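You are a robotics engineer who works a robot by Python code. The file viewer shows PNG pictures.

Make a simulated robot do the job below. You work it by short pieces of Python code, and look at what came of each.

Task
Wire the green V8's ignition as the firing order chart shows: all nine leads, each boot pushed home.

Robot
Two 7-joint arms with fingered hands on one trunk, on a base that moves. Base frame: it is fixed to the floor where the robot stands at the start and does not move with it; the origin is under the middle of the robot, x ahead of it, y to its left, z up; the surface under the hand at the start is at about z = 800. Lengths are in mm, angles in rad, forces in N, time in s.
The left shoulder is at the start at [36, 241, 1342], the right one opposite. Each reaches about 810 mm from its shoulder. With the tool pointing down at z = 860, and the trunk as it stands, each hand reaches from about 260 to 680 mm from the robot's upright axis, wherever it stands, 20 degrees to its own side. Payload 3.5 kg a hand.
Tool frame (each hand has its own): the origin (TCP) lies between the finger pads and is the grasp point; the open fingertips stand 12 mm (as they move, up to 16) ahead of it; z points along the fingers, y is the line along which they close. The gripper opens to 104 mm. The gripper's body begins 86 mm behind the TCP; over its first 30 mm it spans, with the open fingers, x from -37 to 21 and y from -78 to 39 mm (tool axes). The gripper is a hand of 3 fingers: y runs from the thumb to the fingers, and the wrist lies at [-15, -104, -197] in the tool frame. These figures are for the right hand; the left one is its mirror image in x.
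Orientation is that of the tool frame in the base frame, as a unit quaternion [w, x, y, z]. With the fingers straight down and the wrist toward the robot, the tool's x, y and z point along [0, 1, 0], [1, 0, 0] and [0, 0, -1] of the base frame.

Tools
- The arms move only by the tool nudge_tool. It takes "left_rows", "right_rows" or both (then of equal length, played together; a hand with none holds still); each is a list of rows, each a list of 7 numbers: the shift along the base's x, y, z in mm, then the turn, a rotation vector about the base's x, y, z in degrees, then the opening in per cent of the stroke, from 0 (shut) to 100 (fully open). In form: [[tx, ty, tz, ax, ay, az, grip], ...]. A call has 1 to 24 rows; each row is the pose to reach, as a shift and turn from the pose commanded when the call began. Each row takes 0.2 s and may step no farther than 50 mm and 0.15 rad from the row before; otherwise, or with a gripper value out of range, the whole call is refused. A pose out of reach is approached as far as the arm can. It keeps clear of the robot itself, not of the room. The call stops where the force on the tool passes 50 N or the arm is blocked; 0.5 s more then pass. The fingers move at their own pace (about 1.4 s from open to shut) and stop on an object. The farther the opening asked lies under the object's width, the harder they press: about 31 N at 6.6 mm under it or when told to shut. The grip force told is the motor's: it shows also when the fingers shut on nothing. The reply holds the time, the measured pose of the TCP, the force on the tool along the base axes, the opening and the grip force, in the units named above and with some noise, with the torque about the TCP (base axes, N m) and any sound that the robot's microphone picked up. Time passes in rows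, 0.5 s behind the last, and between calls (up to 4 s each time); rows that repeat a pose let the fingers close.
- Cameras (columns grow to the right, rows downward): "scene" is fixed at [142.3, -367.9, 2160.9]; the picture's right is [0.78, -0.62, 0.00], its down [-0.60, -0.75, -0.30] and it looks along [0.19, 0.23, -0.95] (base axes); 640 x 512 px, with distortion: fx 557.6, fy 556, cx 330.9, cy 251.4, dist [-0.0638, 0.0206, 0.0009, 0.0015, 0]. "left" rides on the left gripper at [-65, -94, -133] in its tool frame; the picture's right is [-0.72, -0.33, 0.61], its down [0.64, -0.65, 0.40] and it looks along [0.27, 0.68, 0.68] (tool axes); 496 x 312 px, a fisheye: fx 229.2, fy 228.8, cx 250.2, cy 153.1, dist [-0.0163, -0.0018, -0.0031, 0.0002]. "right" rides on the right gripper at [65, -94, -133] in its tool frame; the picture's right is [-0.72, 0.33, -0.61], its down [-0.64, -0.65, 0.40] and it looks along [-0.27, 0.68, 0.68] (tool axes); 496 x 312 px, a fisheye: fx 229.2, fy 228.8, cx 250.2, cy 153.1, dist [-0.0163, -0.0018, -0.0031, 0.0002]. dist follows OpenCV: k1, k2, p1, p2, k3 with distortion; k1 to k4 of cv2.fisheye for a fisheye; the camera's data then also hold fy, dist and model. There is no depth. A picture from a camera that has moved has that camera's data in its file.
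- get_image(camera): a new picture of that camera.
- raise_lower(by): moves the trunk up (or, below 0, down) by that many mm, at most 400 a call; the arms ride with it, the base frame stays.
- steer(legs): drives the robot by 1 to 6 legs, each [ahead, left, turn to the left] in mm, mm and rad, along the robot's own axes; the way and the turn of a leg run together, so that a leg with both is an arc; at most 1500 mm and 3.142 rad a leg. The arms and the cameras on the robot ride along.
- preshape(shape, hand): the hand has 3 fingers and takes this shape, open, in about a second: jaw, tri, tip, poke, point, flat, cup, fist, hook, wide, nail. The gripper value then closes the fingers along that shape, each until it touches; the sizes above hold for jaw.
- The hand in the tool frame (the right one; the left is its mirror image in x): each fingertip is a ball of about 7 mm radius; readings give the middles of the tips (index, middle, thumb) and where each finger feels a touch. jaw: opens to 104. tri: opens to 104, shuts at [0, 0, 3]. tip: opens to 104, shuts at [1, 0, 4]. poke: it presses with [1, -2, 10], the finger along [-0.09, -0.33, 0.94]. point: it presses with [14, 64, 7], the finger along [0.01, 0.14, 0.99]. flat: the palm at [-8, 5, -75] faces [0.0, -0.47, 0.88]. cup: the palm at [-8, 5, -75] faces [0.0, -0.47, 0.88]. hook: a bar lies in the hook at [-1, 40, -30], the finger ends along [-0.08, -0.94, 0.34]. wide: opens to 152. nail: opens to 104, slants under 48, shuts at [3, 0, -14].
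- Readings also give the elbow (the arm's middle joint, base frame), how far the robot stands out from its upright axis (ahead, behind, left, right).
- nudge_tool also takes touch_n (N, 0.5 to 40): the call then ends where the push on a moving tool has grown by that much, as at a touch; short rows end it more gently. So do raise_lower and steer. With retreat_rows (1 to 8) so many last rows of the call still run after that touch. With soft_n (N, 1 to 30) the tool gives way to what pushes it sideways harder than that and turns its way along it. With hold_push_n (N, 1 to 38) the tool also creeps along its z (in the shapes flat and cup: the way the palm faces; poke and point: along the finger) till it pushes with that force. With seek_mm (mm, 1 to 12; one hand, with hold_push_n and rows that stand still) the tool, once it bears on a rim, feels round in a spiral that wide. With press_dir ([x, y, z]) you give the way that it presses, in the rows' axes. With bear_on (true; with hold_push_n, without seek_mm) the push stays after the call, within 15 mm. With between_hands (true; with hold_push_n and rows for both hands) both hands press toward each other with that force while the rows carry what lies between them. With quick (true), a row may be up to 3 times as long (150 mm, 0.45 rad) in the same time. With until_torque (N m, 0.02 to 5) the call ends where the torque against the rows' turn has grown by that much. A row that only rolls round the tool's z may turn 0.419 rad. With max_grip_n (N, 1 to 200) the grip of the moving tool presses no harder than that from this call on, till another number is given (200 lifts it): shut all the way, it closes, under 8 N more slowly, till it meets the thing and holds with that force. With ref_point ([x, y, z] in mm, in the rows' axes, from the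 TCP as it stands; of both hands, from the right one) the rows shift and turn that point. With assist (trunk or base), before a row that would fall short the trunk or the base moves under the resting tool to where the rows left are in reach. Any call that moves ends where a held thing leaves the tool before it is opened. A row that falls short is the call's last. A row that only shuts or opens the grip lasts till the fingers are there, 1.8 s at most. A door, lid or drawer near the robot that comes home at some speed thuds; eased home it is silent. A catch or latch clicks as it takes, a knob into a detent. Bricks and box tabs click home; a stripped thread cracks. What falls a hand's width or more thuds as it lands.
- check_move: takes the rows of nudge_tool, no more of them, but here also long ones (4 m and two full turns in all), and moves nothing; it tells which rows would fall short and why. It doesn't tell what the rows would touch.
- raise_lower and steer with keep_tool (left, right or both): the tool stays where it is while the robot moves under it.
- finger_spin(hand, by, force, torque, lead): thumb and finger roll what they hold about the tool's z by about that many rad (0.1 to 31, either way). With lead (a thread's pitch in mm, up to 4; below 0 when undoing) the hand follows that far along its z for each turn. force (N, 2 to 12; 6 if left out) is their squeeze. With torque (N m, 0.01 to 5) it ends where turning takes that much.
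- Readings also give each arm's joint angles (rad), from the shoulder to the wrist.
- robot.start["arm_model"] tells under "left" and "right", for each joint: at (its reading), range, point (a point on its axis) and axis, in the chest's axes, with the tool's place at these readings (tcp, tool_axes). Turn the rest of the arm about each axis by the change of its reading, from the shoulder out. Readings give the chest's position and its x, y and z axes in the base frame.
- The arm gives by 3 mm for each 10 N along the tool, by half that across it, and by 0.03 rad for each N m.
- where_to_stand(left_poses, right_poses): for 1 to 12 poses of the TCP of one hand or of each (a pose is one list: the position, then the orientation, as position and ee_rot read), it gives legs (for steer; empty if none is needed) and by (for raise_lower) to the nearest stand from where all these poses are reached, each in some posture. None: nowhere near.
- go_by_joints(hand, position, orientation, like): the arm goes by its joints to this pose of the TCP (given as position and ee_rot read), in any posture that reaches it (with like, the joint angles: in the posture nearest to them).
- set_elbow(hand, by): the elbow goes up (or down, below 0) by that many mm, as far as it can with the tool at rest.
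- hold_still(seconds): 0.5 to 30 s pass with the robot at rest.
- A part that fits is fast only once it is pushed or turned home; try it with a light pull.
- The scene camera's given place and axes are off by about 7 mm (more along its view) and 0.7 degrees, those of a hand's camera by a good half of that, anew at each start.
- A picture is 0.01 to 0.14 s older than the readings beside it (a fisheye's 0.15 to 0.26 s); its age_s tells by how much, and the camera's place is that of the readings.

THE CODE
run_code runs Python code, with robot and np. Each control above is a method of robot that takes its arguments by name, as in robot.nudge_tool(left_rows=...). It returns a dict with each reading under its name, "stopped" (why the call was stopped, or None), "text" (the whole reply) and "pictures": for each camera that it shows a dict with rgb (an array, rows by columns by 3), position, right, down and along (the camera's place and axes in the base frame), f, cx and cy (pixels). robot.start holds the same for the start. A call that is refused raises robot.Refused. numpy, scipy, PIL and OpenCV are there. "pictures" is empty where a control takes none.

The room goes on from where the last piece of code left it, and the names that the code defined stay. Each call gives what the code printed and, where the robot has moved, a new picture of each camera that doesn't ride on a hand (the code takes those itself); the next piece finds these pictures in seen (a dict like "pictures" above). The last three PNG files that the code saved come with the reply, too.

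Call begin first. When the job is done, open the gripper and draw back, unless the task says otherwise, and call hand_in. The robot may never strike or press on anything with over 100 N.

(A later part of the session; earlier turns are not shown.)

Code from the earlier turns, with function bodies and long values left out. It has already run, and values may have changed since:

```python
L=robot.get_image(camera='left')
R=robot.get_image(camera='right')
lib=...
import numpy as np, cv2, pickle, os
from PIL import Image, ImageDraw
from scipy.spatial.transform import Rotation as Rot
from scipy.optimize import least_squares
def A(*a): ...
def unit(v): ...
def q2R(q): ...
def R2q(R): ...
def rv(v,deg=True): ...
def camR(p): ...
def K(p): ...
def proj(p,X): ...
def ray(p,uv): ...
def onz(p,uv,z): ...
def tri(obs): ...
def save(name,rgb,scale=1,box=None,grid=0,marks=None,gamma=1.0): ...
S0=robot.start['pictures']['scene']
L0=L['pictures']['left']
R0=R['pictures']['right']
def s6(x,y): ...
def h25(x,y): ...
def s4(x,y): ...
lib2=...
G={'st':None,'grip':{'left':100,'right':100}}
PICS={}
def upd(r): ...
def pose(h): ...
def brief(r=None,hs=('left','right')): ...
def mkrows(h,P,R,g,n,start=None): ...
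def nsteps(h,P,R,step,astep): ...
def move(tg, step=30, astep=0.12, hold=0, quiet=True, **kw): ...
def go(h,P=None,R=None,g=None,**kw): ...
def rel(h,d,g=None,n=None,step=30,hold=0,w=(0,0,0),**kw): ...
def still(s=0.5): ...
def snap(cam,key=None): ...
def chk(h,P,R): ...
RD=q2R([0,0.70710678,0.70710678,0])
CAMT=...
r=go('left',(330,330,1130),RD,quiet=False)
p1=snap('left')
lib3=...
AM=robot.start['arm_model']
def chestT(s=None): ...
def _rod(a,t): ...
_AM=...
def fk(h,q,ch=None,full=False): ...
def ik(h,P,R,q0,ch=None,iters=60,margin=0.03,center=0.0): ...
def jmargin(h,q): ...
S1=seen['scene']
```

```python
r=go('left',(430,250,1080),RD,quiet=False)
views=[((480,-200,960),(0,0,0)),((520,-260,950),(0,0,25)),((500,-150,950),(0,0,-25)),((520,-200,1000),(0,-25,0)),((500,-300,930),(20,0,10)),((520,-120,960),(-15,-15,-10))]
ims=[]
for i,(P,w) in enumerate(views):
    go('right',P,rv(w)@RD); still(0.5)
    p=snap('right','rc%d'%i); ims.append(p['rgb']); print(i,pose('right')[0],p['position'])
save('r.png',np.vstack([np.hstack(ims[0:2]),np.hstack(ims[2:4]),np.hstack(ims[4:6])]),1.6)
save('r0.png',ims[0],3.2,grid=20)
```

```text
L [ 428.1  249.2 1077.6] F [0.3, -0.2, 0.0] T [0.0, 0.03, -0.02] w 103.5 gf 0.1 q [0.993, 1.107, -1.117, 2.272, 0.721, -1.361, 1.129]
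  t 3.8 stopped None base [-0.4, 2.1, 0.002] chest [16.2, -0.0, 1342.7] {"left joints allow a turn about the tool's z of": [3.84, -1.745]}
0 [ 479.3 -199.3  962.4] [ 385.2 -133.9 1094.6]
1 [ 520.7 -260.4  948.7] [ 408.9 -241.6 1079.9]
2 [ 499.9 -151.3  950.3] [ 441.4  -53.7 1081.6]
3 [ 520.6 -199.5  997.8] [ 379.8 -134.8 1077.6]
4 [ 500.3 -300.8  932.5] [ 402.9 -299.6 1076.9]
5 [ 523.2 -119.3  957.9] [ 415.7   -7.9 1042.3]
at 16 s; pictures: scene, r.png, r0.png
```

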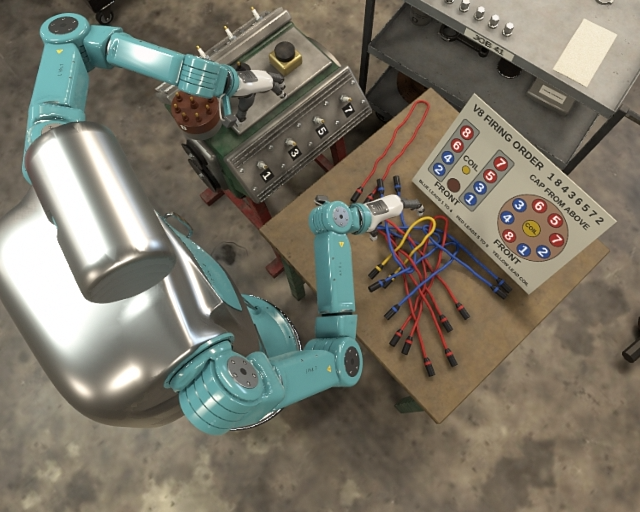

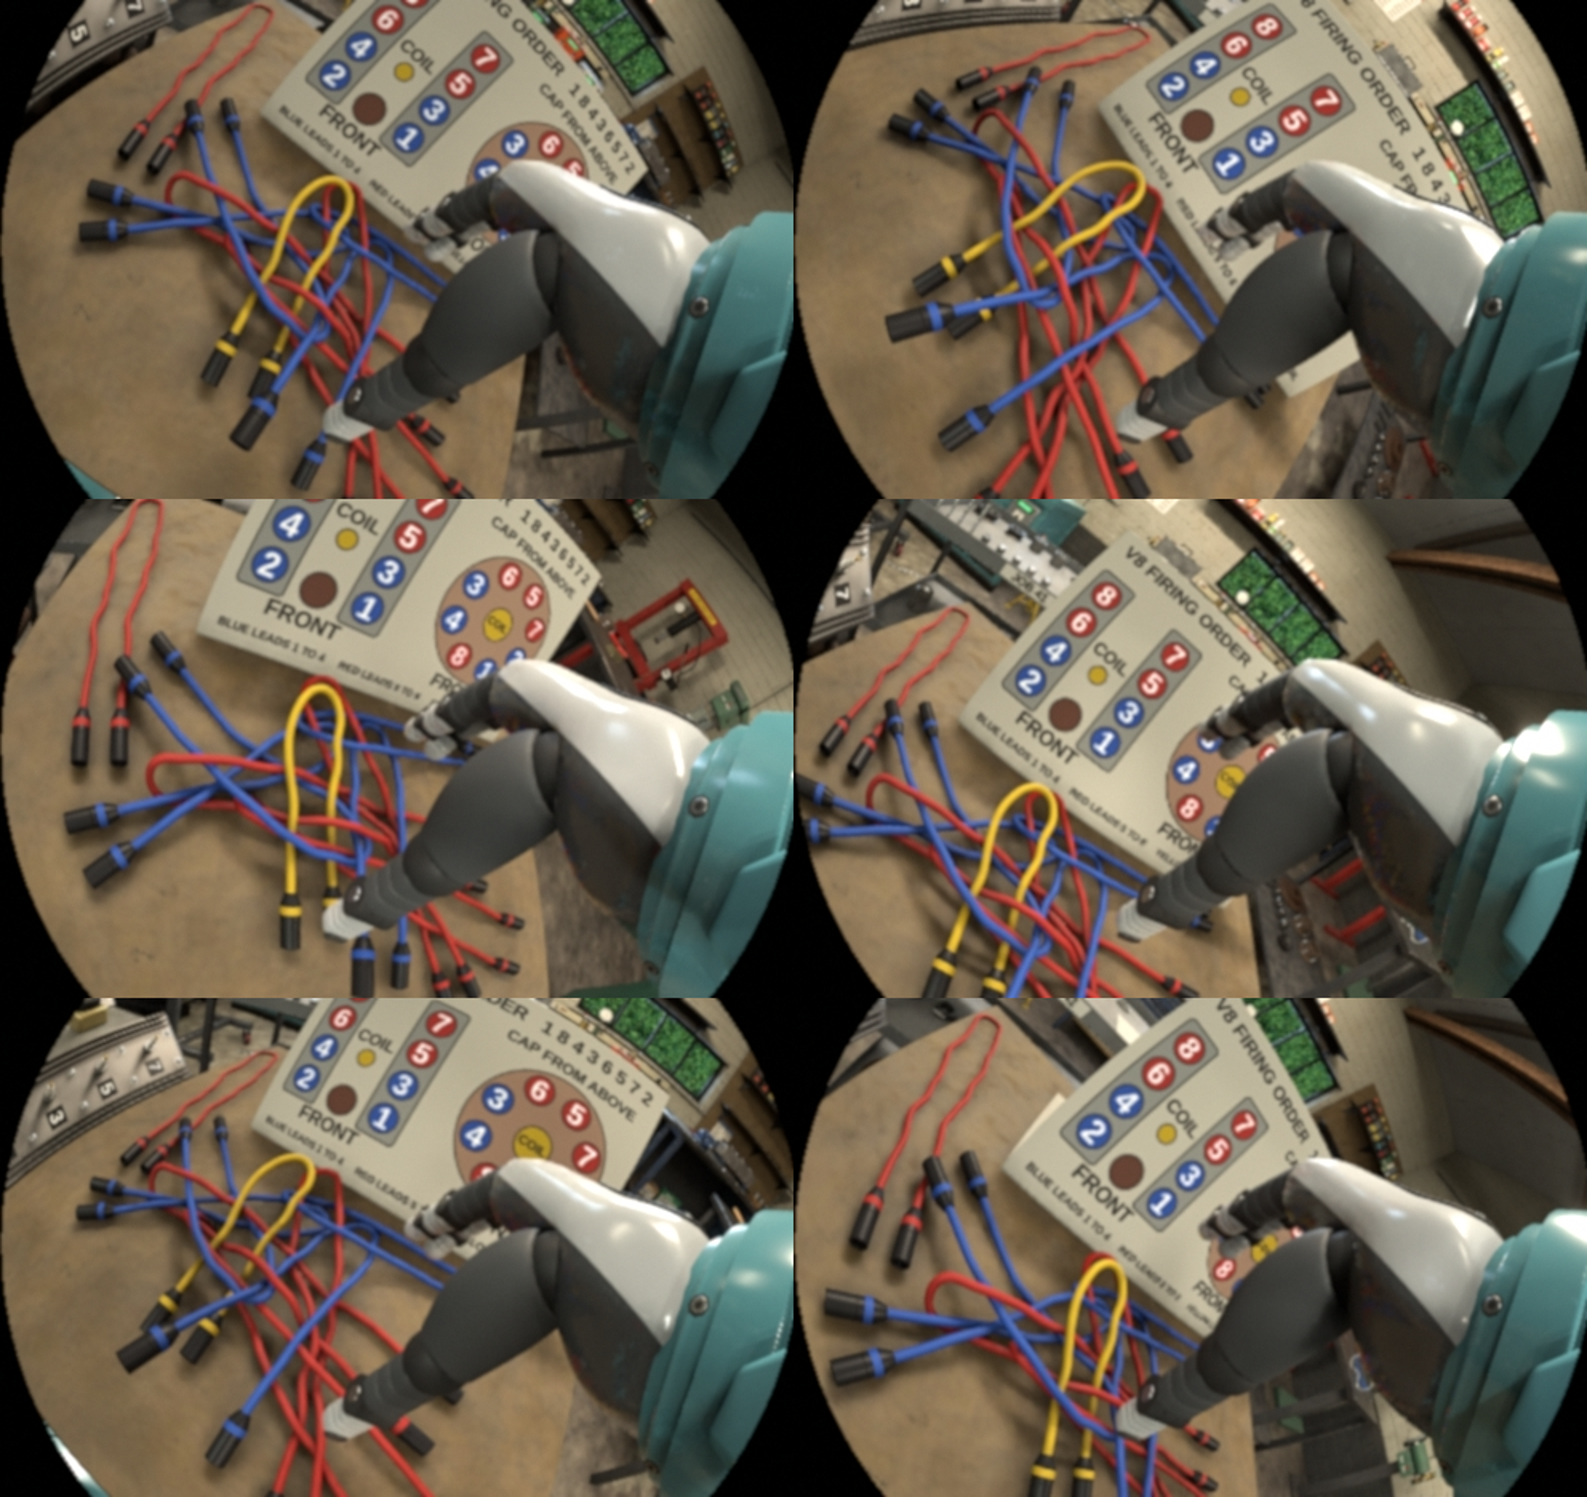

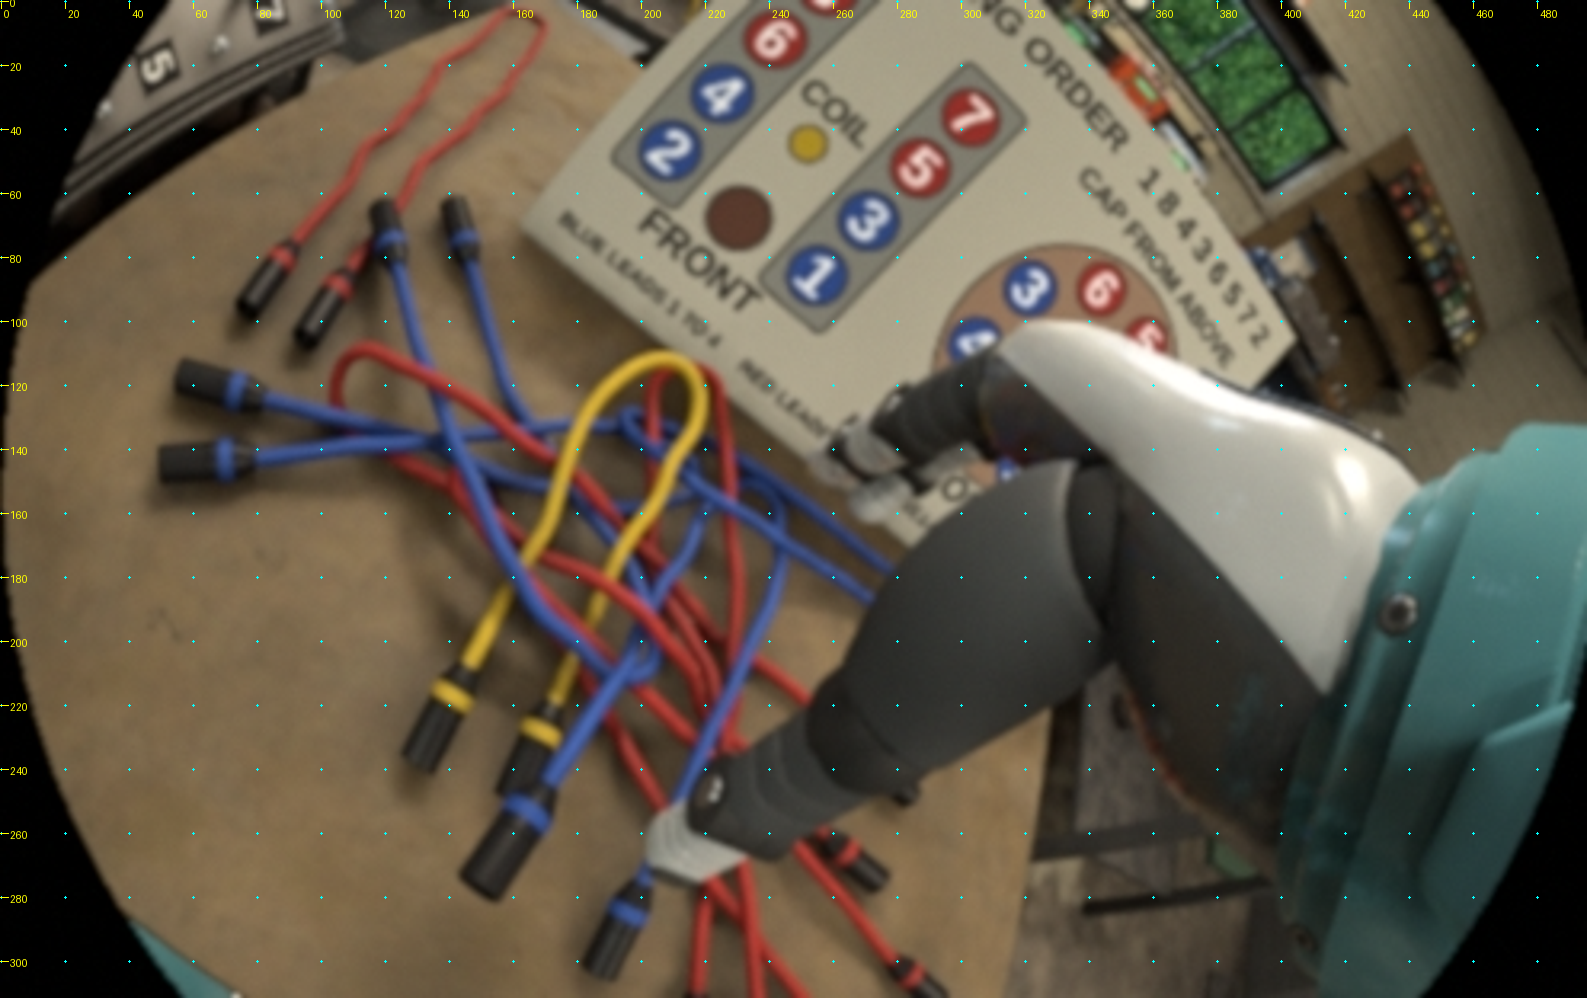

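```python
views=[((520,-330,1020),(10,-20,20)),((480,-380,1000),(0,-10,-10))]
ims=[]
for i,(P,w) in enumerate(views):
    go('right',P,rv(w)@RD); still(0.5)
    p=snap('right','rc%d'%(i+6)); ims.append(p['rgb']); print(i,pose('right')[0],p['position'])
go('right',(420,-420,1000),RD)
views=[((500,40,1000),(0,0,0)),((520,0,960),(0,0,-25)),((540,-40,960),(0,0,15)),((540,20,1010),(0,-25,0)),((540,80,950),(-20,0,-15)),((540,-80,980),(15,-15,5)),((540,40,1030),(-10,-20,-30))]
for i,(P,w) in enumerate(views):
    go('left',P,rv(w)@RD); still(0.5)
    p=snap('left','lc%d'%i); ims.append(p['rgb']); print(i,pose('left')[0],p['position'])
save('r.png',np.vstack([np.hstack(ims[0:3]),np.hstack(ims[3:6]),np.hstack(ims[6:9])]),1.1)
```

```text
0 [ 518.5 -329.4 1019.3] [ 370.4 -327.  1115.4]
  off right 4.3 mm 0.5 deg
1 [ 478.6 -379.1 1003.7] [ 375.1 -296.7 1118.4]
0 [ 500.1   43.6 1001.8] [ 404.3  -21.8 1135.6]
  off left 4.9 mm 0.3 deg
1 [520.7  -4.4 960.9] [ 408.   -23.9 1093. ]
2 [539.7 -37.8 959.5] [ 463.6 -123.8 1092.6]
3 [ 540.5   20.5 1010.7] [ 395.6  -45.2 1092.3]
4 [538.6  78.7 948.4] [ 436.7   88.8 1091.5]
  off left 4.4 mm 0.5 deg
5 [539.7 -83.1 982.4] [ 424.7 -185.3 1063.7]
  off left 5.0 mm 0.4 deg
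6 [ 543.8   43.2 1030.1] [ 394.9   63.8 1122.7]
at 37 s; pictures: scene, r.png
```

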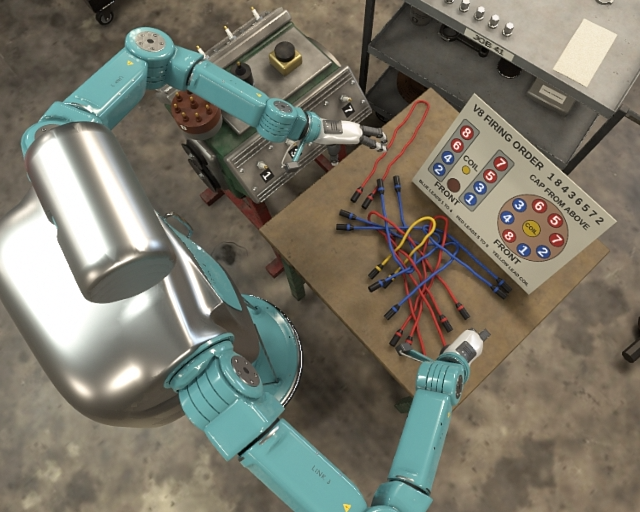

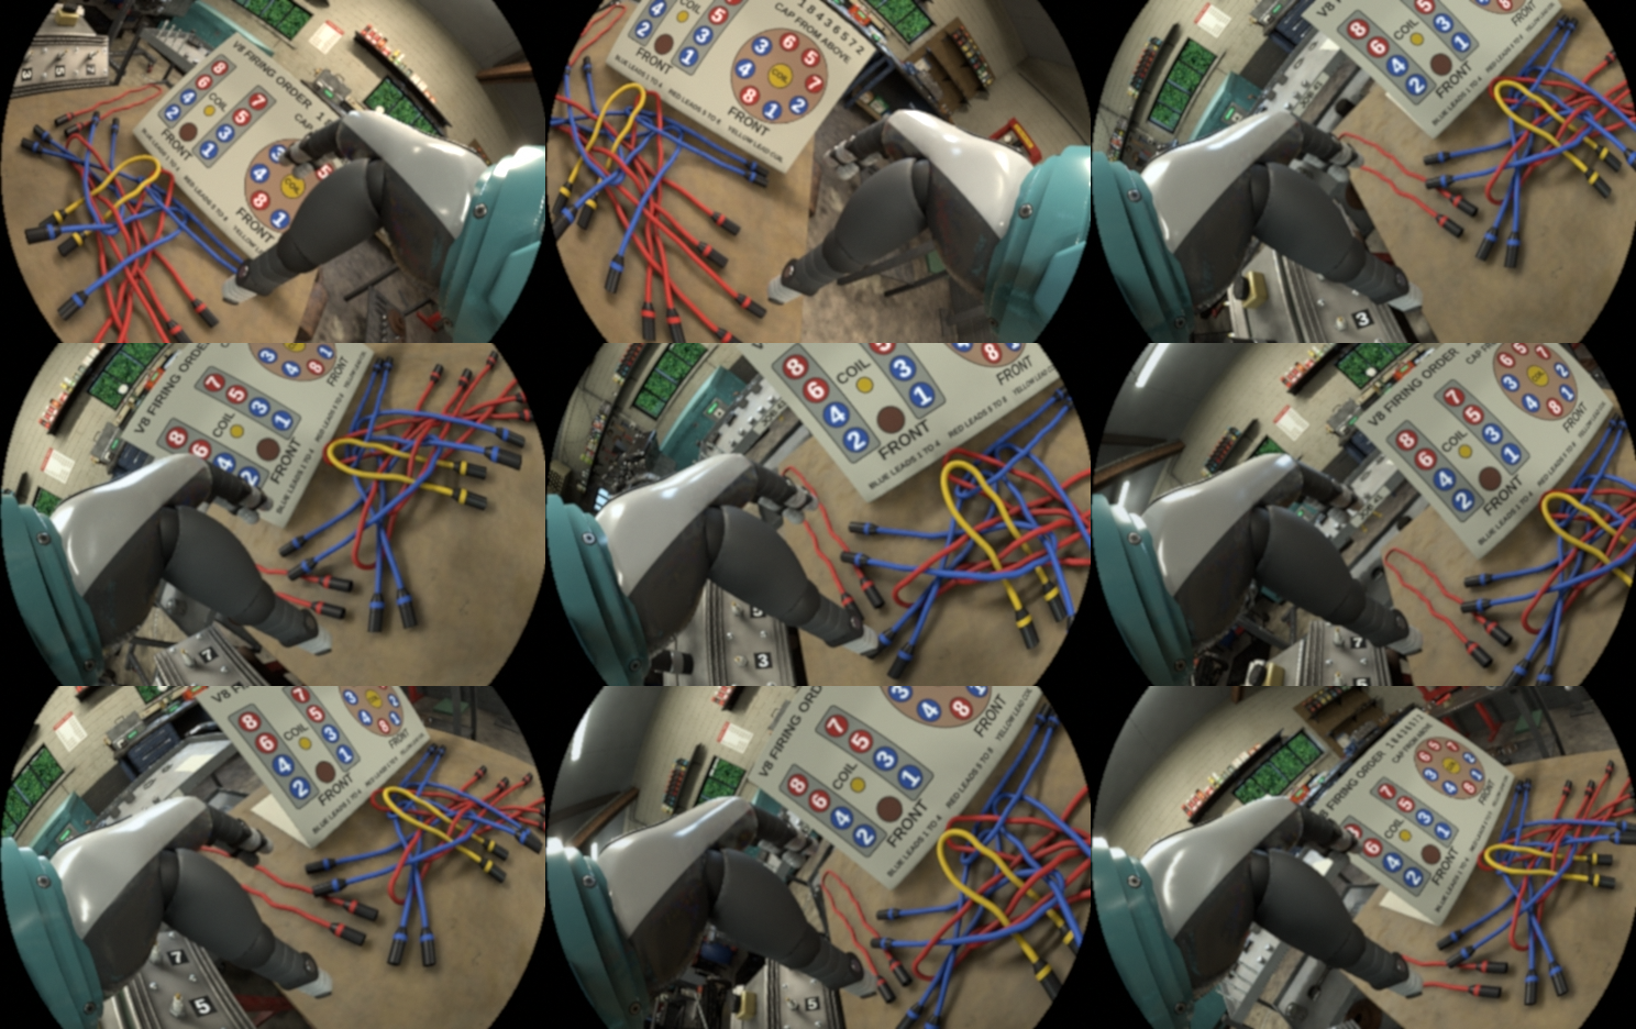

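```python
S2=seen['scene']; PICS['S2']=S2
for k in ['S0','S2']: PICS[k]['cam']='scene'
PICS['L0']['cam']='left';PICS['R0']['cam']='right'
for k in ['L0','R0']: PICS[k]['st']={a:b for a,b in robot.start.items() if a not in('pictures','text')}
def m11(x,y,c,r): return (x/1.1-.5-496*c,y/1.1-.5-312*r)
BL,_=tri([(S0,s4(449,408)),(PICS['rc6'],m11(132,130,0,0)),(PICS['rc7'],m11(606,72,1,0)),(PICS['lc2'],m11(872,503,1,1))]);print(BL,_)
BR,_=tri([(S0,s4(915,857)),(PICS['rc7'],m11(786,173,1,0)),(PICS['lc6'],m11(1516,775,2,2))]);print(BR,_)
TL,_=tri([(S0,s4(698,52)),(PICS['rc6'],m11(234,29,0,0)),(PICS['lc3'],m11(1349,431,2,1))]);print(TL,_)
ex=unit(BR-BL); ey=TL-BL; ey=unit(ey-ex*(ey@ex)); print(np.linalg.norm(BR-BL),np.linalg.norm(TL-BL),ex,ey)
def rect(p,O,ex,ey,W=400,H=290,s=1.0,x0=-10,y0=-10):
    xs=x0+np.arange(int(W*s))/s; ys=y0+H-np.arange(int(H*s))/s
    X=O+xs[None,:,None]*ex+ys[:,None,None]*ey
    uv=proj(p,X.reshape(-1,3)).reshape(len(ys),len(xs),2).astype(np.float32)
    return cv2.remap(np.asarray(p['rgb']).astype(np.uint8),uv[...,0],uv[...,1],cv2.INTER_CUBIC),uv
a,_=rect(S2,BL,ex,ey,s=2);b,_=rect(PICS['rc7'],BL,ex,ey,s=2);c,_=rect(PICS['lc3'],BL,ex,ey,s=2);d,_=rect(PICS['rc3'],BL,ex,ey,s=2)
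save('c.png',np.vstack([np.hstack([a,b]),np.hstack([c,d])]))
```

```text
[696.64 -18.38 789.24] [[-0.74  3.87]
 [ 1.34  6.45]
 [-0.03 -5.33]
 [-3.06  1.21]]
[ 708.5  -434.95  817.17] [[-1.78  4.85]
 [ 0.05 -1.73]
 [-3.65  1.02]]
[ 848.81    1.79 1064.85] [[-2.54 -0.66]
 [ 1.51  3.04]
 [-1.04 -0.97]]
417.680788622969 315.4742614358186 [ 0.03 -1.    0.07] [0.48 0.07 0.87]
at 37 s; pictures: c.png
```

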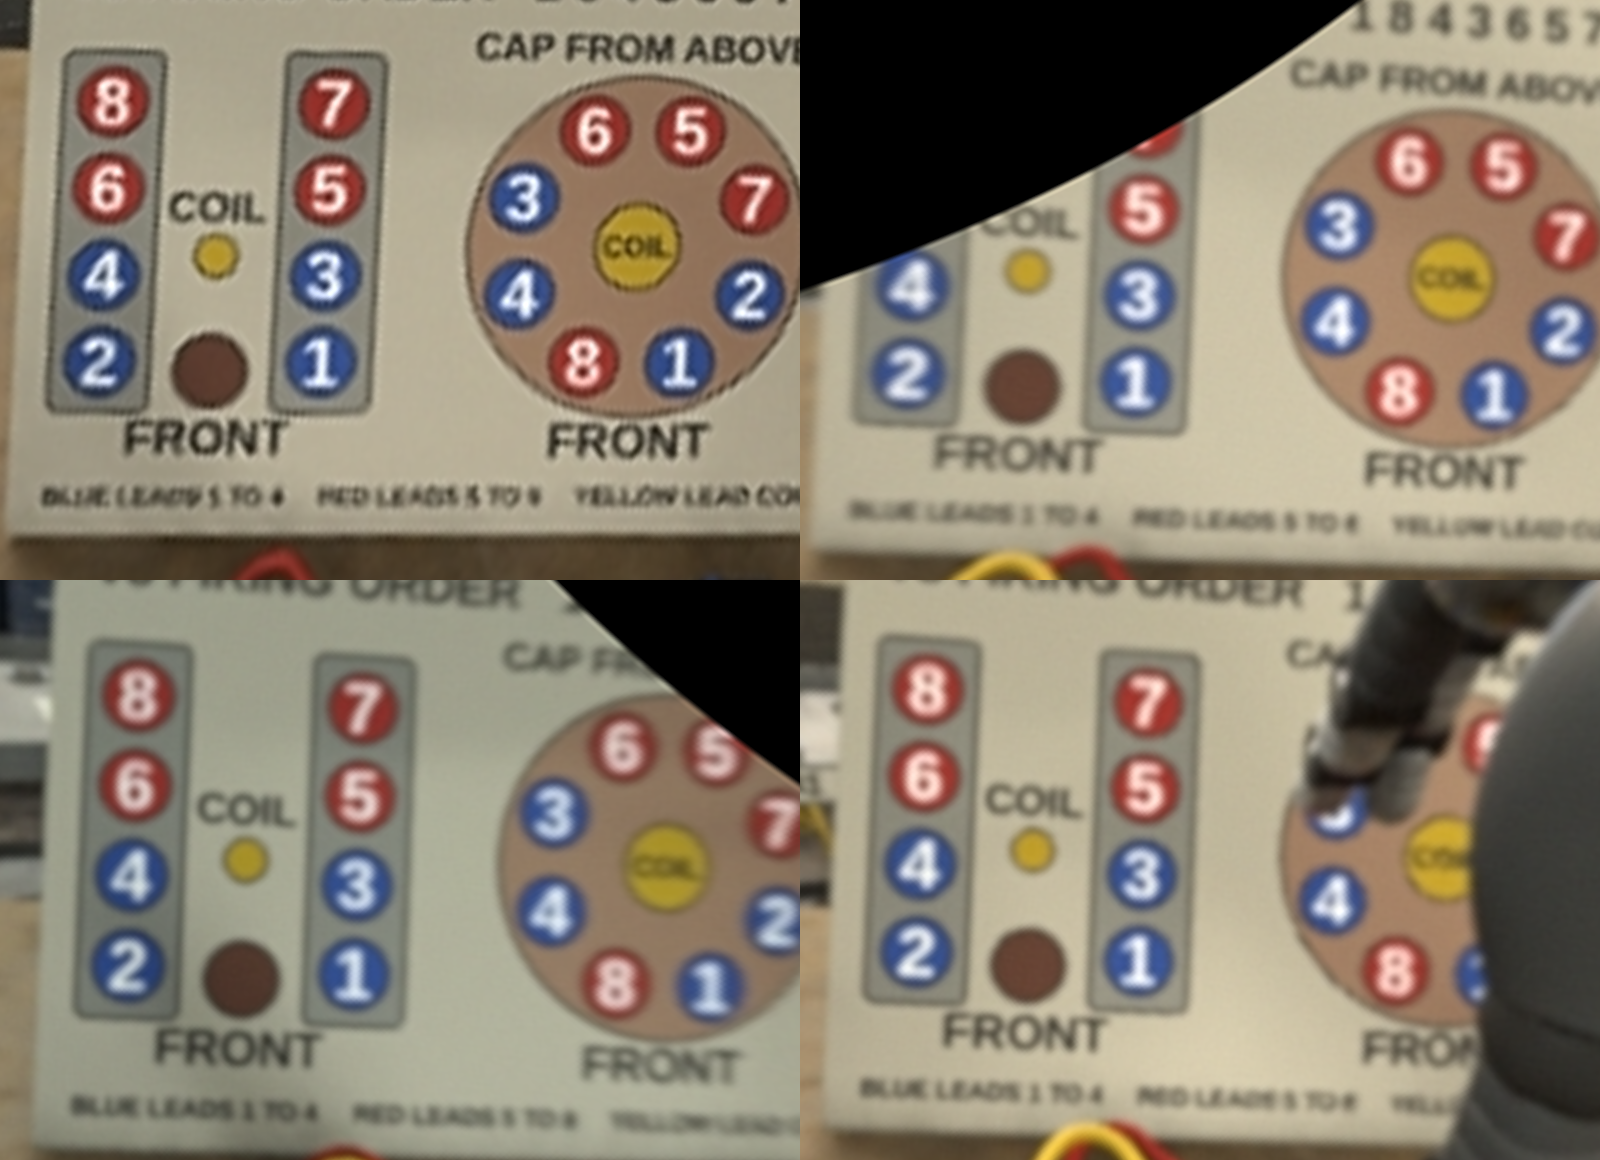

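```python
CAL={'left':np.zeros(6),'right':np.zeros(6),'scene':np.zeros(6)}
def cal(p,c=None):
    c=CAL[p['cam']] if c is None else c
    q=dict(p); raw=p.get('raw',p); q['raw']=raw
    R=camR(raw); R2=R@Rot.from_rotvec(np.radians(c[3:6])).as_matrix()
    q['position']=raw['position']+R@c[:3]; q['right'],q['down'],q['along']=R2.T
    return q
ref,ruv=rect(S2,BL,ex,ey,W=460,H=340,s=2)
pts0=[(112,100),(108,187),(103,274),(99,361),(334,103),(329,190),(325,276),(320,361),(216,256),(209,370),(595,130),(690,130),(754,199),(749,294),(679,362),(583,361),(520,293),(524,198),(637,246),(205,440),(628,441)]
cuv=[ruv[int(y+100),int(x)] for x,y in pts0]   # scene px of features
keys=[k for k in PICS if k[:2] in('rc','lc')]+['R0','L0']
def plane_pts(p,uvs,O,n):
    return np.array([p['position']+ray(p,uv)*((O-p['position'])@n)/(ray(p,uv)@n) for uv in uvs])
O=BL.copy(); ex_,ey_=ex.copy(),ey.copy()
def patch(p,X,ex,ey,half,s=2):
    t=np.arange(-half*s,half*s+1)/s
    P=X+t[None,:,None]*ex-t[:,None,None]*ey
    uv=proj(p,P.reshape(-1,3)).reshape(len(t),len(t),2).astype(np.float32)
    im=cv2.remap(np.asarray(p['rgb']).astype(np.float32),uv[...,0],uv[...,1],cv2.INTER_CUBIC)
    h,w=p['rgb'].shape[:2]
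    return im,uv,(uv[...,0]>2)&(uv[...,0]<w-3)&(uv[...,1]>2)&(uv[...,1]<h-3)
for it in range(4):
    sc=cal(S2); Xs=plane_pts(sc,cuv,O,np.cross(ex_,ey_)); obs=[]
    srch=22 if it==0 else 6
    for j,X in enumerate(Xs):
        T,_,_=patch(sc,X,ex_,ey_,21); T=cv2.GaussianBlur(T,(0,0),2)
        for k in keys:
            p=cal(PICS[k]); im,uv,ok=patch(p,X,ex_,ey_,21+srch); im=cv2.GaussianBlur(im,(0,0),1.5)
            m=cv2.matchTemplate(im,T,cv2.TM_CCOEFF_NORMED); _,v,_,(x,y)=cv2.minMaxLoc(m)
            if v<(0.88 if it==0 else 0.93) or x in(0,m.shape[1]-1) or y in (0,m.shape[0]-1) or not ok[y:y+85,x:x+85].all(): continue
            dx=.5*(m[y,x-1]-m[y,x+1])/(m[y,x-1]-2*m[y,x]+m[y,x+1]); dy=.5*(m[y-1,x]-m[y+1,x])/(m[y-1,x]-2*m[y,x]+m[y+1,x])
            Xo=X+ex_*((x+dx)/2-srch)-ey_*((y+dy)/2-srch)
            obs.append((k,j,proj(p,Xo)[0]))
    n=len(Xs); byk={k:[(j,uv) for kk,j,uv in obs if kk==k] for k in keys}
    def res(v,split=False):
        X=v[18:].reshape(-1,3); out={}
        cs={'left':v[0:6],'right':v[6:12],'scene':v[12:18]}
        for k in keys:
            if byk[k]: out[k]=(proj(cal(PICS[k],cs[PICS[k]['cam']]),X[[j for j,_ in byk[k]]])-np.array([u for _,u in byk[k]]))
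        out['S']=(proj(cal(S2,cs['scene']),X)-np.array(cuv))*2
        if split: return out
        pr=v[:18]/np.array([4,4,4,.4,.4,.4]*2+[7,7,12,.7,.7,.7])*0.6
        return np.concatenate([o.ravel() for o in out.values()]+[pr])
    v=least_squares(res,np.r_[CAL['left'],CAL['right'],CAL['scene'],Xs.ravel()],loss='soft_l1',f_scale=0.5).x
    CAL['left'],CAL['right'],CAL['scene']=v[0:6],v[6:12],v[12:18]; X=v[18:].reshape(-1,3)
    O=X.mean(0); nn=np.linalg.svd(X-O)[2][2]; ex_=unit(ex_-nn*(ex_@nn)); ey_=unit(ey_-nn*(ey_@nn)-ex_*(ey_@ex_))
    print(it,len(obs),CAL,'plane dev',np.abs((X-O)@nn).max())
for k,o in res(v,True).items(): print(k,len(o),o.mean(0),o.std(0))
print(X,nn)
CHX=X.copy(); CHOBS=byk
```

```text
0 205 {'left': array([ 4.51, -0.99,  5.79, -0.36, -0.5 ,  0.12]), 'right': array([-0.04,  3.56, -3.03, -0.11, -0.16, -0.15]), 'scene': array([ 0.27,  6.42, -1.4 , -0.53, -0.19, -0.29])} plane dev 0.6173612064428838
1 174 {'left': array([ 5.26, -0.01,  6.49, -0.19, -0.65,  0.09]), 'right': array([-0.3 ,  2.09, -3.47, -0.3 , -0.14, -0.12]), 'scene': array([-0.47,  5.48, -1.52, -0.53, -0.17, -0.2 ])} plane dev 72.98942855941306
2 2 {'left': array([-0., -0.,  0., -0., -0., -0.]), 'right': array([ 0.01,  0.  ,  0.01, -0.  , -0.03,  0.  ]), 'scene': array([-0.04, -0.03,  0.04, -0.06,  0.1 ,  0.03])} plane dev 1.1636217394210004
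3 2 {'left': array([-0., -0., -0.,  0., -0.,  0.]), 'right': array([ 0.01,  0.  ,  0.01, -0.  , -0.04,  0.01]), 'scene': array([-0.04, -0.02,  0.04, -0.05,  0.1 ,  0.02])} plane dev 0.4551758038349915
rc7 1 [ 0.02 -0.  ] [0. 0.]
R0 1 [-0.01  0.  ] [0. 0.]
S 21 [0. 0.] [0. 0.]
[[   47.17  -413.13  2327.26]
 [  -82.32  -477.83  2579.8 ]
 [  562.97  -155.42  1324.22]
 [  251.64  -310.93  1928.95]
 [   49.59  -396.49  2321.6 ]
 [  -92.96  -442.64  2595.82]
 [  558.5   -231.93  1340.95]
 [  247.16  -332.55  1940.85]
 [ 1297.47   108.17   -93.69]
 [  240.14  -325.8   1953.09]
 [   32.3   -380.36  2352.89]
 [   32.22  -372.54  2352.11]
 [ -121.43  -365.44  2641.41]
 [  420.5   -370.93  1617.05]
 [  247.95  -363.46  1942.96]
 [  254.15  -354.43  1929.24]
 [  418.82  -320.52  1614.55]
 [ -121.55  -412.02  2646.81]
 [-6451.4   -889.9  14671.29]
 [  202.67  -341.22  2025.8 ]
 [  200.72  -363.12  2032.78]] [-0.88 -0.05 -0.47]
at 37 s; pictures: none, as the robot has not moved
```

```python
CAL={'left':A([4.5,-1,5.8,-.36,-.5,.12]),'right':A([0,3.5,-3,-.11,-.16,-.15]),'scene':A([.27,6.4,-1.4,-.53,-.19,-.29])}
O=BL.copy(); ex_,ey_=ex.copy(),ey.copy()
for it in range(4):
    sc=cal(S2); nn=np.cross(ex_,ey_); Xs=plane_pts(sc,cuv,O,nn); obs=[]
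    srch=22 if it==0 else 6
    for j,X in enumerate(Xs):
        T,_,_=patch(sc,X,ex_,ey_,21); T=cv2.GaussianBlur(T,(0,0),2)
        for k in keys:
            p=cal(PICS[k]); im,uv,ok=patch(p,X,ex_,ey_,21+srch); im=cv2.GaussianBlur(im,(0,0),1.5)
            m=cv2.matchTemplate(im,T,cv2.TM_CCOEFF_NORMED); _,v,_,(x,y)=cv2.minMaxLoc(m)
            if v<(0.88 if it==0 else 0.92) or x in(0,m.shape[1]-1) or y in (0,m.shape[0]-1) or not ok[y:y+85,x:x+85].all(): continue
            dx=.5*(m[y,x-1]-m[y,x+1])/(m[y,x-1]-2*m[y,x]+m[y,x+1]); dy=.5*(m[y-1,x]-m[y+1,x])/(m[y-1,x]-2*m[y,x]+m[y+1,x])
            Xo=X+ex_*((x+dx)/2-srch)-ey_*((y+dy)/2-srch)
            obs.append((k,j,proj(p,Xo)[0]))
    byk={k:[(j,uv) for kk,j,uv in obs if kk==k] for k in keys}; Om=Xs.mean(0)
    def pts(v):
        n2=unit(nn+v[18]*ex_/100+v[19]*ey_/100); return plane_pts(cal(S2,v[12:18]),cuv,Om+v[20]*nn,n2),n2
    def res(v,split=False):
        X,_=pts(v); out={}
        cs={'left':v[0:6],'right':v[6:12]}
        for k in keys:
            if byk[k]: out[k]=(proj(cal(PICS[k],cs[PICS[k]['cam']]),X[[j for j,_ in byk[k]]])-np.array([u for _,u in byk[k]]))
        if split: return out
        pr=v[:18]/np.array([4,4,4,.4,.4,.4]*2+[7,7,12,.7,.7,.7])*0.6
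        return np.concatenate([o.ravel() for o in out.values()]+[pr])
    v=least_squares(res,np.r_[CAL['left'],CAL['right'],CAL['scene'],0,0,0],loss='soft_l1',f_scale=0.5).x
    CAL['left'],CAL['right'],CAL['scene']=v[0:6],v[6:12],v[12:18]; X,nn=pts(v)
    O=X.mean(0); ex_=unit(ex_-nn*(ex_@nn)); ey_=unit(ey_-nn*(ey_@nn)-ex_*(ey_@ex_))
    print(it,len(obs),CAL)
for k,o in res(v,True).items(): print(k,len(o),o.mean(0),o.std(0))
print(X,nn)
CHX=X.copy(); CHOBS=byk
for k in keys:
    p=PICS[k]; h=p['cam']; P=A(p['st'][h+'_position']); R=q2R(p['st'][h+'_ee_rot'])
    print(k,(p['position']-P)@R,np.degrees(Rot.from_matrix((R.T@camR(p))@np.array(CAMT[h][1:])).as_rotvec()))
```

```text
0 210 {'left': array([ 5.05, -1.28,  5.62, -0.4 , -0.53,  0.1 ]), 'right': array([-0.07,  3.73, -2.88, -0.13, -0.16, -0.15]), 'scene': array([-0.33,  7.23, -0.54, -0.5 , -0.16, -0.27])}
1 184 {'left': array([ 4.7 , -0.77,  5.78, -0.33, -0.56,  0.1 ]), 'right': array([ 0.15,  3.19, -2.9 , -0.13, -0.21, -0.14]), 'scene': array([ 0.07,  5.31, -0.43, -0.54, -0.18, -0.2 ])}
2 184 {'left': array([ 4.56, -0.9 ,  5.59, -0.36, -0.54,  0.1 ]), 'right': array([ 0.16,  3.2 , -2.91, -0.14, -0.21, -0.14]), 'scene': array([ 0.  ,  4.94, -0.64, -0.55, -0.18, -0.18])}
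3 185 {'left': array([ 4.69, -0.76,  5.75, -0.33, -0.56,  0.09]), 'right': array([ 0.16,  3.17, -2.93, -0.14, -0.21, -0.14]), 'scene': array([ 0.  ,  5.18, -0.71, -0.54, -0.18, -0.2 ])}
rc0 9 [ 0.36 -0.49] [0.07 0.06]
rc1 11 [ 0.23 -0.19] [0.08 0.1 ]
rc2 11 [0.68 0.01] [0.17 0.1 ]
rc3 13 [-0.34 -0.38] [0.13 0.11]
rc4 13 [-0.34  0.28] [0.11 0.06]
rc5 11 [-0.24  0.28] [0.05 0.07]
rc6 12 [0.49 0.71] [0.08 0.22]
rc7 15 [-0.19  0.04] [0.21 0.09]
lc0 9 [ 0.27 -0.26] [0.04 0.07]
lc1 9 [ 0.17 -0.1 ] [0.09 0.12]
lc2 10 [0.54 0.68] [0.06 0.12]
lc3 15 [-0.92 -0.18] [0.06 0.05]
lc4 11 [-0.02 -0.04] [0.09 0.09]
lc5 14 [-0.27 -0.35] [0.2  0.25]
lc6 10 [0.27 0.96] [0.11 0.09]
R0 9 [-0.14 -0.37] [0.1  0.12]
L0 3 [-0.03 -0.06] [0.05 0.09]
[[ 793.09  -57.22  989.6 ]
 [ 771.57  -58.83  952.34]
 [ 750.03  -59.95  915.11]
 [ 728.55  -61.56  877.93]
 [ 800.08 -166.32  989.17]
 [ 778.38 -167.39  951.68]
 [ 757.   -168.92  914.66]
 [ 735.84 -169.92  878.1 ]
 [ 758.25 -114.47  923.04]
 [ 729.95 -115.69  874.15]
 [ 802.55 -297.27  978.47]
 [ 805.92 -345.01  978.81]
 [ 790.93 -380.1   948.97]
 [ 766.99 -381.4   907.59]
 [ 747.62 -348.84  877.94]
 [ 744.63 -300.62  878.3 ]
 [ 759.4  -266.38  907.65]
 [ 783.14 -264.52  948.77]
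 [ 775.11 -323.04  928.24]
 [ 712.61 -116.59  844.17]
 [ 726.24 -326.41  843.66]] [-0.86 -0.06  0.5 ]
rc0 [  65.4  -94.1 -132.2] [-0.01  0.01  0.03]
rc1 [  64.17  -93.16 -131.41] [ 0.02  0.03 -0.04]
rc2 [  64.47  -94.1  -131.06] [-0.03  0.06 -0.08]
rc3 [  64.9   -93.24 -132.18] [-0.   -0.22  0.09]
rc4 [  65.59  -92.12 -132.48] [-0.05  0.12  0.02]
rc5 [  65.57  -93.77 -134.16] [ 0.07  0.01 -0.05]
rc6 [  66.34  -94.99 -133.23] [-0.22  0.18  0.26]
rc7 [  64.61  -94.2  -132.7 ] [ 0.04 -0.11  0.17]
lc0 [ -65.59  -95.61 -133.84] [-0.02 -0.03 -0.11]
lc1 [ -64.63  -94.19 -132.22] [-0.01  0.04 -0.1 ]
lc2 [ -64.18  -94.52 -133.6 ] [-0.02 -0.02 -0.01]
lc3 [ -65.35  -98.21 -134.37] [ 0.02 -0.05  0.04]
lc4 [ -65.35  -94.13 -133.54] [ 0.06  0.08 -0.1 ]
lc5 [ -64.42  -94.84 -130.9 ] [-0.16  0.02  0.04]
lc6 [ -65.37  -95.61 -133.25] [-0.14 -0.22  0.07]
R0 [  63.63  -94.58 -132.8 ] [-0.09 -0.03 -0.05]
L0 [ -64.5  -95.6 -133.4] [ 0.  0. -0.]
at 37 s; pictures: none, as the robot has not moved
```

```python
for i in range(6):
    r=still(0.5); p=snap('left','tmp'); P,R=pose('left'); P2,R2=pose('right')
    print(r['time_s'],P,P2,r['left_ee_rot'],p['position'],p['along']*100,r['left_contact_force'],r['left_joint angles'], fk('left',r['left_joint angles'])[0])
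print(robot.get_image(camera='left').keys())
```

```text
37.8 [ 543.8   43.2 1030.1] [ 421.4 -420.9  997.1] [0.18, 0.852, 0.488, 0.064] [ 394.9   63.7 1122.7] [ 88.35 -25.36 -39.39] [1.2, -0.1, -0.4] [1.21, 0.613, -1.593, 1.735, 0.297, -0.639, 1.196] [ 543.2    42.65 1030.5 ]
38.3 [ 543.7   43.2 1030.1] [ 421.4 -420.8  997.1] [0.18, 0.852, 0.488, 0.064] [ 394.8   63.7 1122.7] [ 88.35 -25.36 -39.39] [-0.1, -0.6, -0.3] [1.21, 0.613, -1.593, 1.735, 0.297, -0.639, 1.196] [ 543.2    42.65 1030.5 ]
38.8 [ 543.8   43.2 1030.1] [ 421.4 -420.8  997.1] [0.18, 0.852, 0.488, 0.064] [ 394.9   63.8 1122.7] [ 88.35 -25.35 -39.39] [-0.5, 1.0, -0.5] [1.21, 0.613, -1.593, 1.735, 0.297, -0.639, 1.196] [ 543.2    42.65 1030.5 ]
39.3 [ 543.8   43.2 1030. ] [ 421.4 -420.9  997.1] [0.18, 0.852, 0.488, 0.064] [ 394.9   63.8 1122.7] [ 88.36 -25.35 -39.39] [0.4, 0.0, 0.7] [1.21, 0.613, -1.593, 1.735, 0.297, -0.639, 1.196] [ 543.2    42.65 1030.5 ]
39.8 [ 543.8   43.2 1030. ] [ 421.4 -420.8  997.1] [0.18, 0.852, 0.488, 0.064] [ 394.9   63.8 1122.7] [ 88.36 -25.35 -39.39] [0.2, -0.7, -0.3] [1.21, 0.613, -1.593, 1.735, 0.297, -0.639, 1.196] [ 543.2    42.65 1030.5 ]
40.3 [ 543.8   43.2 1030. ] [ 421.4 -420.8  997.1] [0.18, 0.852, 0.488, 0.064] [ 394.9   63.8 1122.7] [ 88.35 -25.35 -39.39] [-0.2, 0.2, -1.0] [1.21, 0.613, -1.593, 1.735, 0.297, -0.639, 1.196] [ 543.2    42.65 1030.5 ]
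dict_keys(['stopped', 'text', 'taken', 'pictures'])
at 40 s; pictures: scene
```

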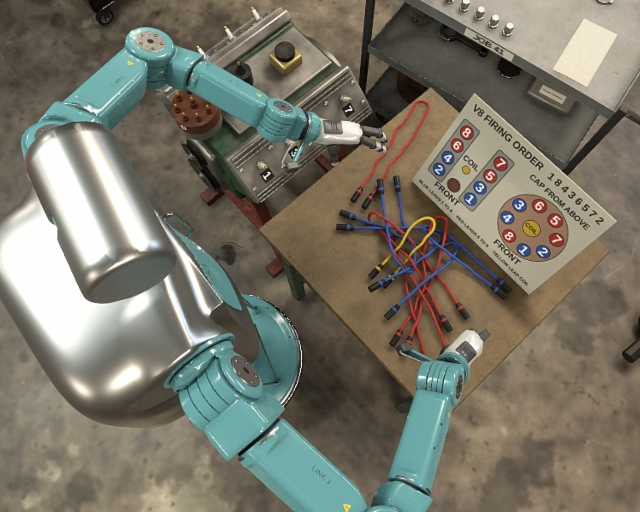

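```python
def campose_from(h,P,R):
    c=CAMT[h]; M=np.array(c[1:]).T; u,_,vt=np.linalg.svd(M); return P+R@c[0],R@(u@vt)
def tcp_from_cam(p):
    h=p['cam']; raw=p.get('raw',p); c=CAMT[h]; M=np.array(c[1:]).T; u,_,vt=np.linalg.svd(M); R=camR(raw)@(u@vt).T
    return raw['position']-R@c[0],R
def withpose(p,P,R):
    q=dict(p.get('raw',p)); q.pop('raw',None); q['position'],Rc=campose_from(p['cam'],P,R); q['right'],q['down'],q['along']=Rc.T; return q
def srcs(p):
    h=p['cam']; s=p['st']
    return [tcp_from_cam(p),(A(s[h+'_position']),q2R(s[h+'_ee_rot'])),fk(h,s[h+'_joint angles'],chestT(s))]
def blend(ps,w):
    P=sum(wi*a[0] for wi,a in zip(w,ps)); R=Rot.from_matrix(np.array([a[1] for a in ps])).mean(weights=w).as_matrix(); return P,R
for k in keys:
    s=srcs(PICS[k]); print(k,s[1][0]-s[0][0],s[2][0]-s[0][0],np.degrees(Rot.from_matrix(s[1][1]@s[0][1].T).as_rotvec()),np.degrees(Rot.from_matrix(s[2][1]@s[0][1].T).as_rotvec()))
for w in [(1,0,0),(0,1,0),(0,0,1),(.5,.5,0),(1/3,1/3,1/3)]:
    PP={k:withpose(PICS[k],*blend(srcs(PICS[k]),w)) for k in keys}
    def res2(v,split=False):
        X,_=pts(v); out={}
        cs={'left':v[0:6],'right':v[6:12]}
        for k in keys:
            out[k]=(proj(cal(PP[k],cs[PICS[k]['cam']]),X[[j for j,_ in byk[k]]])-np.array([u for _,u in byk[k]]))
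        pr=v[:18]/np.array([4,4,4,.4,.4,.4]*2+[7,7,12,.7,.7,.7])*0.6
        return np.concatenate([o.ravel() for o in out.values()]+[pr])
    s=least_squares(res2,v); print(w,np.sqrt(np.mean(s.fun**2)),s.x[:12])
```

```text
rc0 [ 0.11 -0.37  0.79] [0.31 0.5  0.1 ] [-0.01  0.01  0.03] [0.07 0.07 0.08]
rc1 [-1.06  0.28  1.65] [-0.08  0.73 -0.32] [-0.01 -0.03 -0.04] [ 0.09  0.08 -0.05]
rc2 [0.04 0.26 1.95] [-0.22 -2.24  0.72] [-0.04  0.06 -0.08] [-0.05  0.1  -0.11]
rc3 [-0.84  0.76  0.22] [ 0.59 -0.41  0.3 ] [0.16 0.   0.18] [ 0.11 -0.   -0.01]
rc4 [-1.8  -1.27  0.2 ] [-0.14 -0.52 -0.32] [-0.12  0.02  0.04] [-0.03  0.05  0.03]
rc5 [-0.02 -0.9  -0.86] [-0.33 -1.12 -0.21] [-0.01 -0.07 -0.03] [ 0.04  0.02 -0.02]
rc6 [ 1.28 -0.9  -0.22] [ 1.25 -1.54 -0.93] [-0.32  0.09  0.2 ] [-0.31  0.1   0.11]
rc7 [0.61 0.82 0.35] [ 0.76 -0.5  -0.69] [ 0.06 -0.06  0.19] [0.07 0.   0.07]
lc0 [ 1.7   0.49 -0.83] [ 1.3  -1.1  -0.75] [ 0.03  0.02 -0.11] [-0.04  0.22 -0.1 ]
lc1 [-0.01 -0.68  0.71] [ 0.17 -0.41  0.04] [-0.03  0.03 -0.1 ] [ 0.07 -0.03 -0.07]
lc2 [ 0.67 -0.64 -0.61] [-0.08 -1.13 -2.04] [ 0.01  0.03 -0.01] [0.01 0.21 0.06]
lc3 [4.36 0.55 0.58] [ 2.94 -0.05 -0.  ] [ 0.03 -0.02  0.06] [0.03 0.08 0.11]
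lc4 [ 0.36 -0.27 -0.47] [ 0.85 -2.01 -0.42] [-0.1  -0.07 -0.07] [-0.13  0.04 -0.13]
lc5 [ 0.04 -0.99  1.69] [ 0.88 -0.02  0.63] [-0.04  0.14  0.07] [0.02 0.08 0.17]
lc6 [1.55 0.25 0.16] [ 0.95 -0.37  0.56] [0.23 0.04 0.14] [0.14 0.04 0.13]
R0 [0.32 1.34 0.02] [-0.57 -0.07  0.45] [ 0.03  0.09 -0.05] [0.05 0.04 0.16]
L0 [ 1.6 -0.5 -0.4] [-0.7  -0.94  0.68] [ 0.  0. -0.] [-0.03  0.01  0.07]
(1, 0, 0) 0.42565236963018466 [ 4.83 -1.05  5.66 -0.41 -0.6   0.11  0.65  2.65 -2.95 -0.21 -0.28 -0.17]
(0, 1, 0) 0.28502034868538945 [ 2.09  1.83  5.52 -0.15 -0.17 -0.15 -2.25  2.2  -1.28 -0.08  0.17 -0.29]
(0, 0, 1) 0.33163495779414165 [ 1.12 -2.66  3.41 -0.5  -0.03  0.02 -0.28  3.35 -3.74 -0.09  0.05 -0.06]
(0.5, 0.5, 0) 0.2792838601949222 [ 3.45  0.42  5.64 -0.28 -0.38 -0.02 -0.79  2.46 -2.08 -0.14 -0.06 -0.23]
(0.3333333333333333, 0.3333333333333333, 0.3333333333333333) 0.23964541898726488 [ 2.67 -0.61  4.91 -0.35 -0.26 -0.   -0.62  2.76 -2.61 -0.13 -0.03 -0.18]
at 40 s; pictures: none, as the robot has not moved
```

```python
CAL['left'],CAL['right'],CAL['scene']=s.x[0:6].copy(),s.x[6:12].copy(),s.x[12:18].copy()
print(CAL)
CHX=pts(s.x)[0]
def best(p):
    if p['cam']=='scene': return cal(p.get('raw',p))
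    P,R=blend(srcs(p),(1/3,1/3,1/3)); q=cal(withpose(p,P,R)); q['raw']=p.get('raw',p); q['P']=P; q['R']=R; return q
def look(cam,key=None):
    p=best(snap(cam,key)); PICS[p['key']]=p; return p
for k in list(PICS):
    if k!='tmp': PICS[k]=best(PICS[k])
def pose2(h):
    s=G['st']; return blend([pose(h),fk(h,s[h+'_joint angles'])],(.5,.5))
r=upd(robot.raise_lower(by=100)); brief(r)
move({'left':(A(460,150,1100),RD),'right':(A(460,-200,1100),RD)},quiet=False)
r=upd(robot.steer(legs=[[-50,0,0],[0,450,0]])); brief(r); print(r['stands out'],r['chest axes'])
L1=look('left','le0');R1=look('right','re0')
save('l.png',L1['rgb'],3,grid=20);save('r.png',R1['rgb'],3,grid=20)
```

```text
{'left': array([ 2.67, -0.61,  4.91, -0.35, -0.26, -0.  ]), 'right': array([-0.62,  2.76, -2.61, -0.13, -0.03, -0.18]), 'scene': array([-2.15,  4.04, -0.45, -0.62, -0.08, -0.27])}
L [ 539.8   43.5 1126.6] F [0.2, 1.3, 0.0] T [0.01, 0.01, -0.01] w 103.5 gf 0.1 q [0.78, 0.504, -1.035, 1.688, 0.442, -0.756, 0.614]
R [ 420.3 -421.2 1096.4] F [0.0, -0.1, 0.9] T [-0.03, 0.01, -0.02] w 103.8 gf 0.1 q [0.278, 1.379, -0.63, 1.916, 0.857, -0.757, 0.693]
  t 42.1 stopped None base [-0.4, 2.1, 0.002] chest [6.1, -0.8, 1442.7] {}
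L [ 460.9  149.4 1101.8] F [0.7, 0.3, 0.4] T [0.01, 0.02, 0.0] w 103.5 gf 0.0 q [0.661, 0.592, -0.93, 1.972, 0.34, -1.477, 0.984]
R [ 459.7 -199.6 1101. ] F [0.8, 0.0, -0.1] T [0.0, 0.01, 0.01] w 103.8 gf 0.2 q [0.572, 0.7, -0.801, 2.005, 0.401, -1.421, 0.894]
  t 44.2 stopped None base [-0.4, 2.1, 0.002] chest [5.9, -0.4, 1442.8] {"left joints allow a turn about the tool's z of": [3.665, -0.873], "right joints allow a turn about the tool's z of": [0.873, -3.665]}
L [ 410.9  595.2 1100.9] F [-0.1, 0.9, 0.6] T [-0.02, -0.03, -0.03] w 103.5 gf 0.0 q [0.661, 0.592, -0.93, 1.974, 0.34, -1.477, 0.983]
R [ 408.   245.1 1100.4] F [-0.2, 0.1, -0.8] T [-0.05, 0.03, 0.0] w 103.8 gf 0.0 q [0.572, 0.702, -0.801, 2.005, 0.401, -1.419, 0.894]
  t 47.2 stopped None base [-52.3, 443.6, -0.001] chest [-46.1, 447.3, 1442.6] {}
[537.0, 240.0, 464.0, 493.0] [[0.9999, -0.0016, -0.0144], [0.0016, 1.0, -0.0014], [0.0144, 0.0014, 0.9999]]
at 47 s; pictures: scene, l.png, r.png
```

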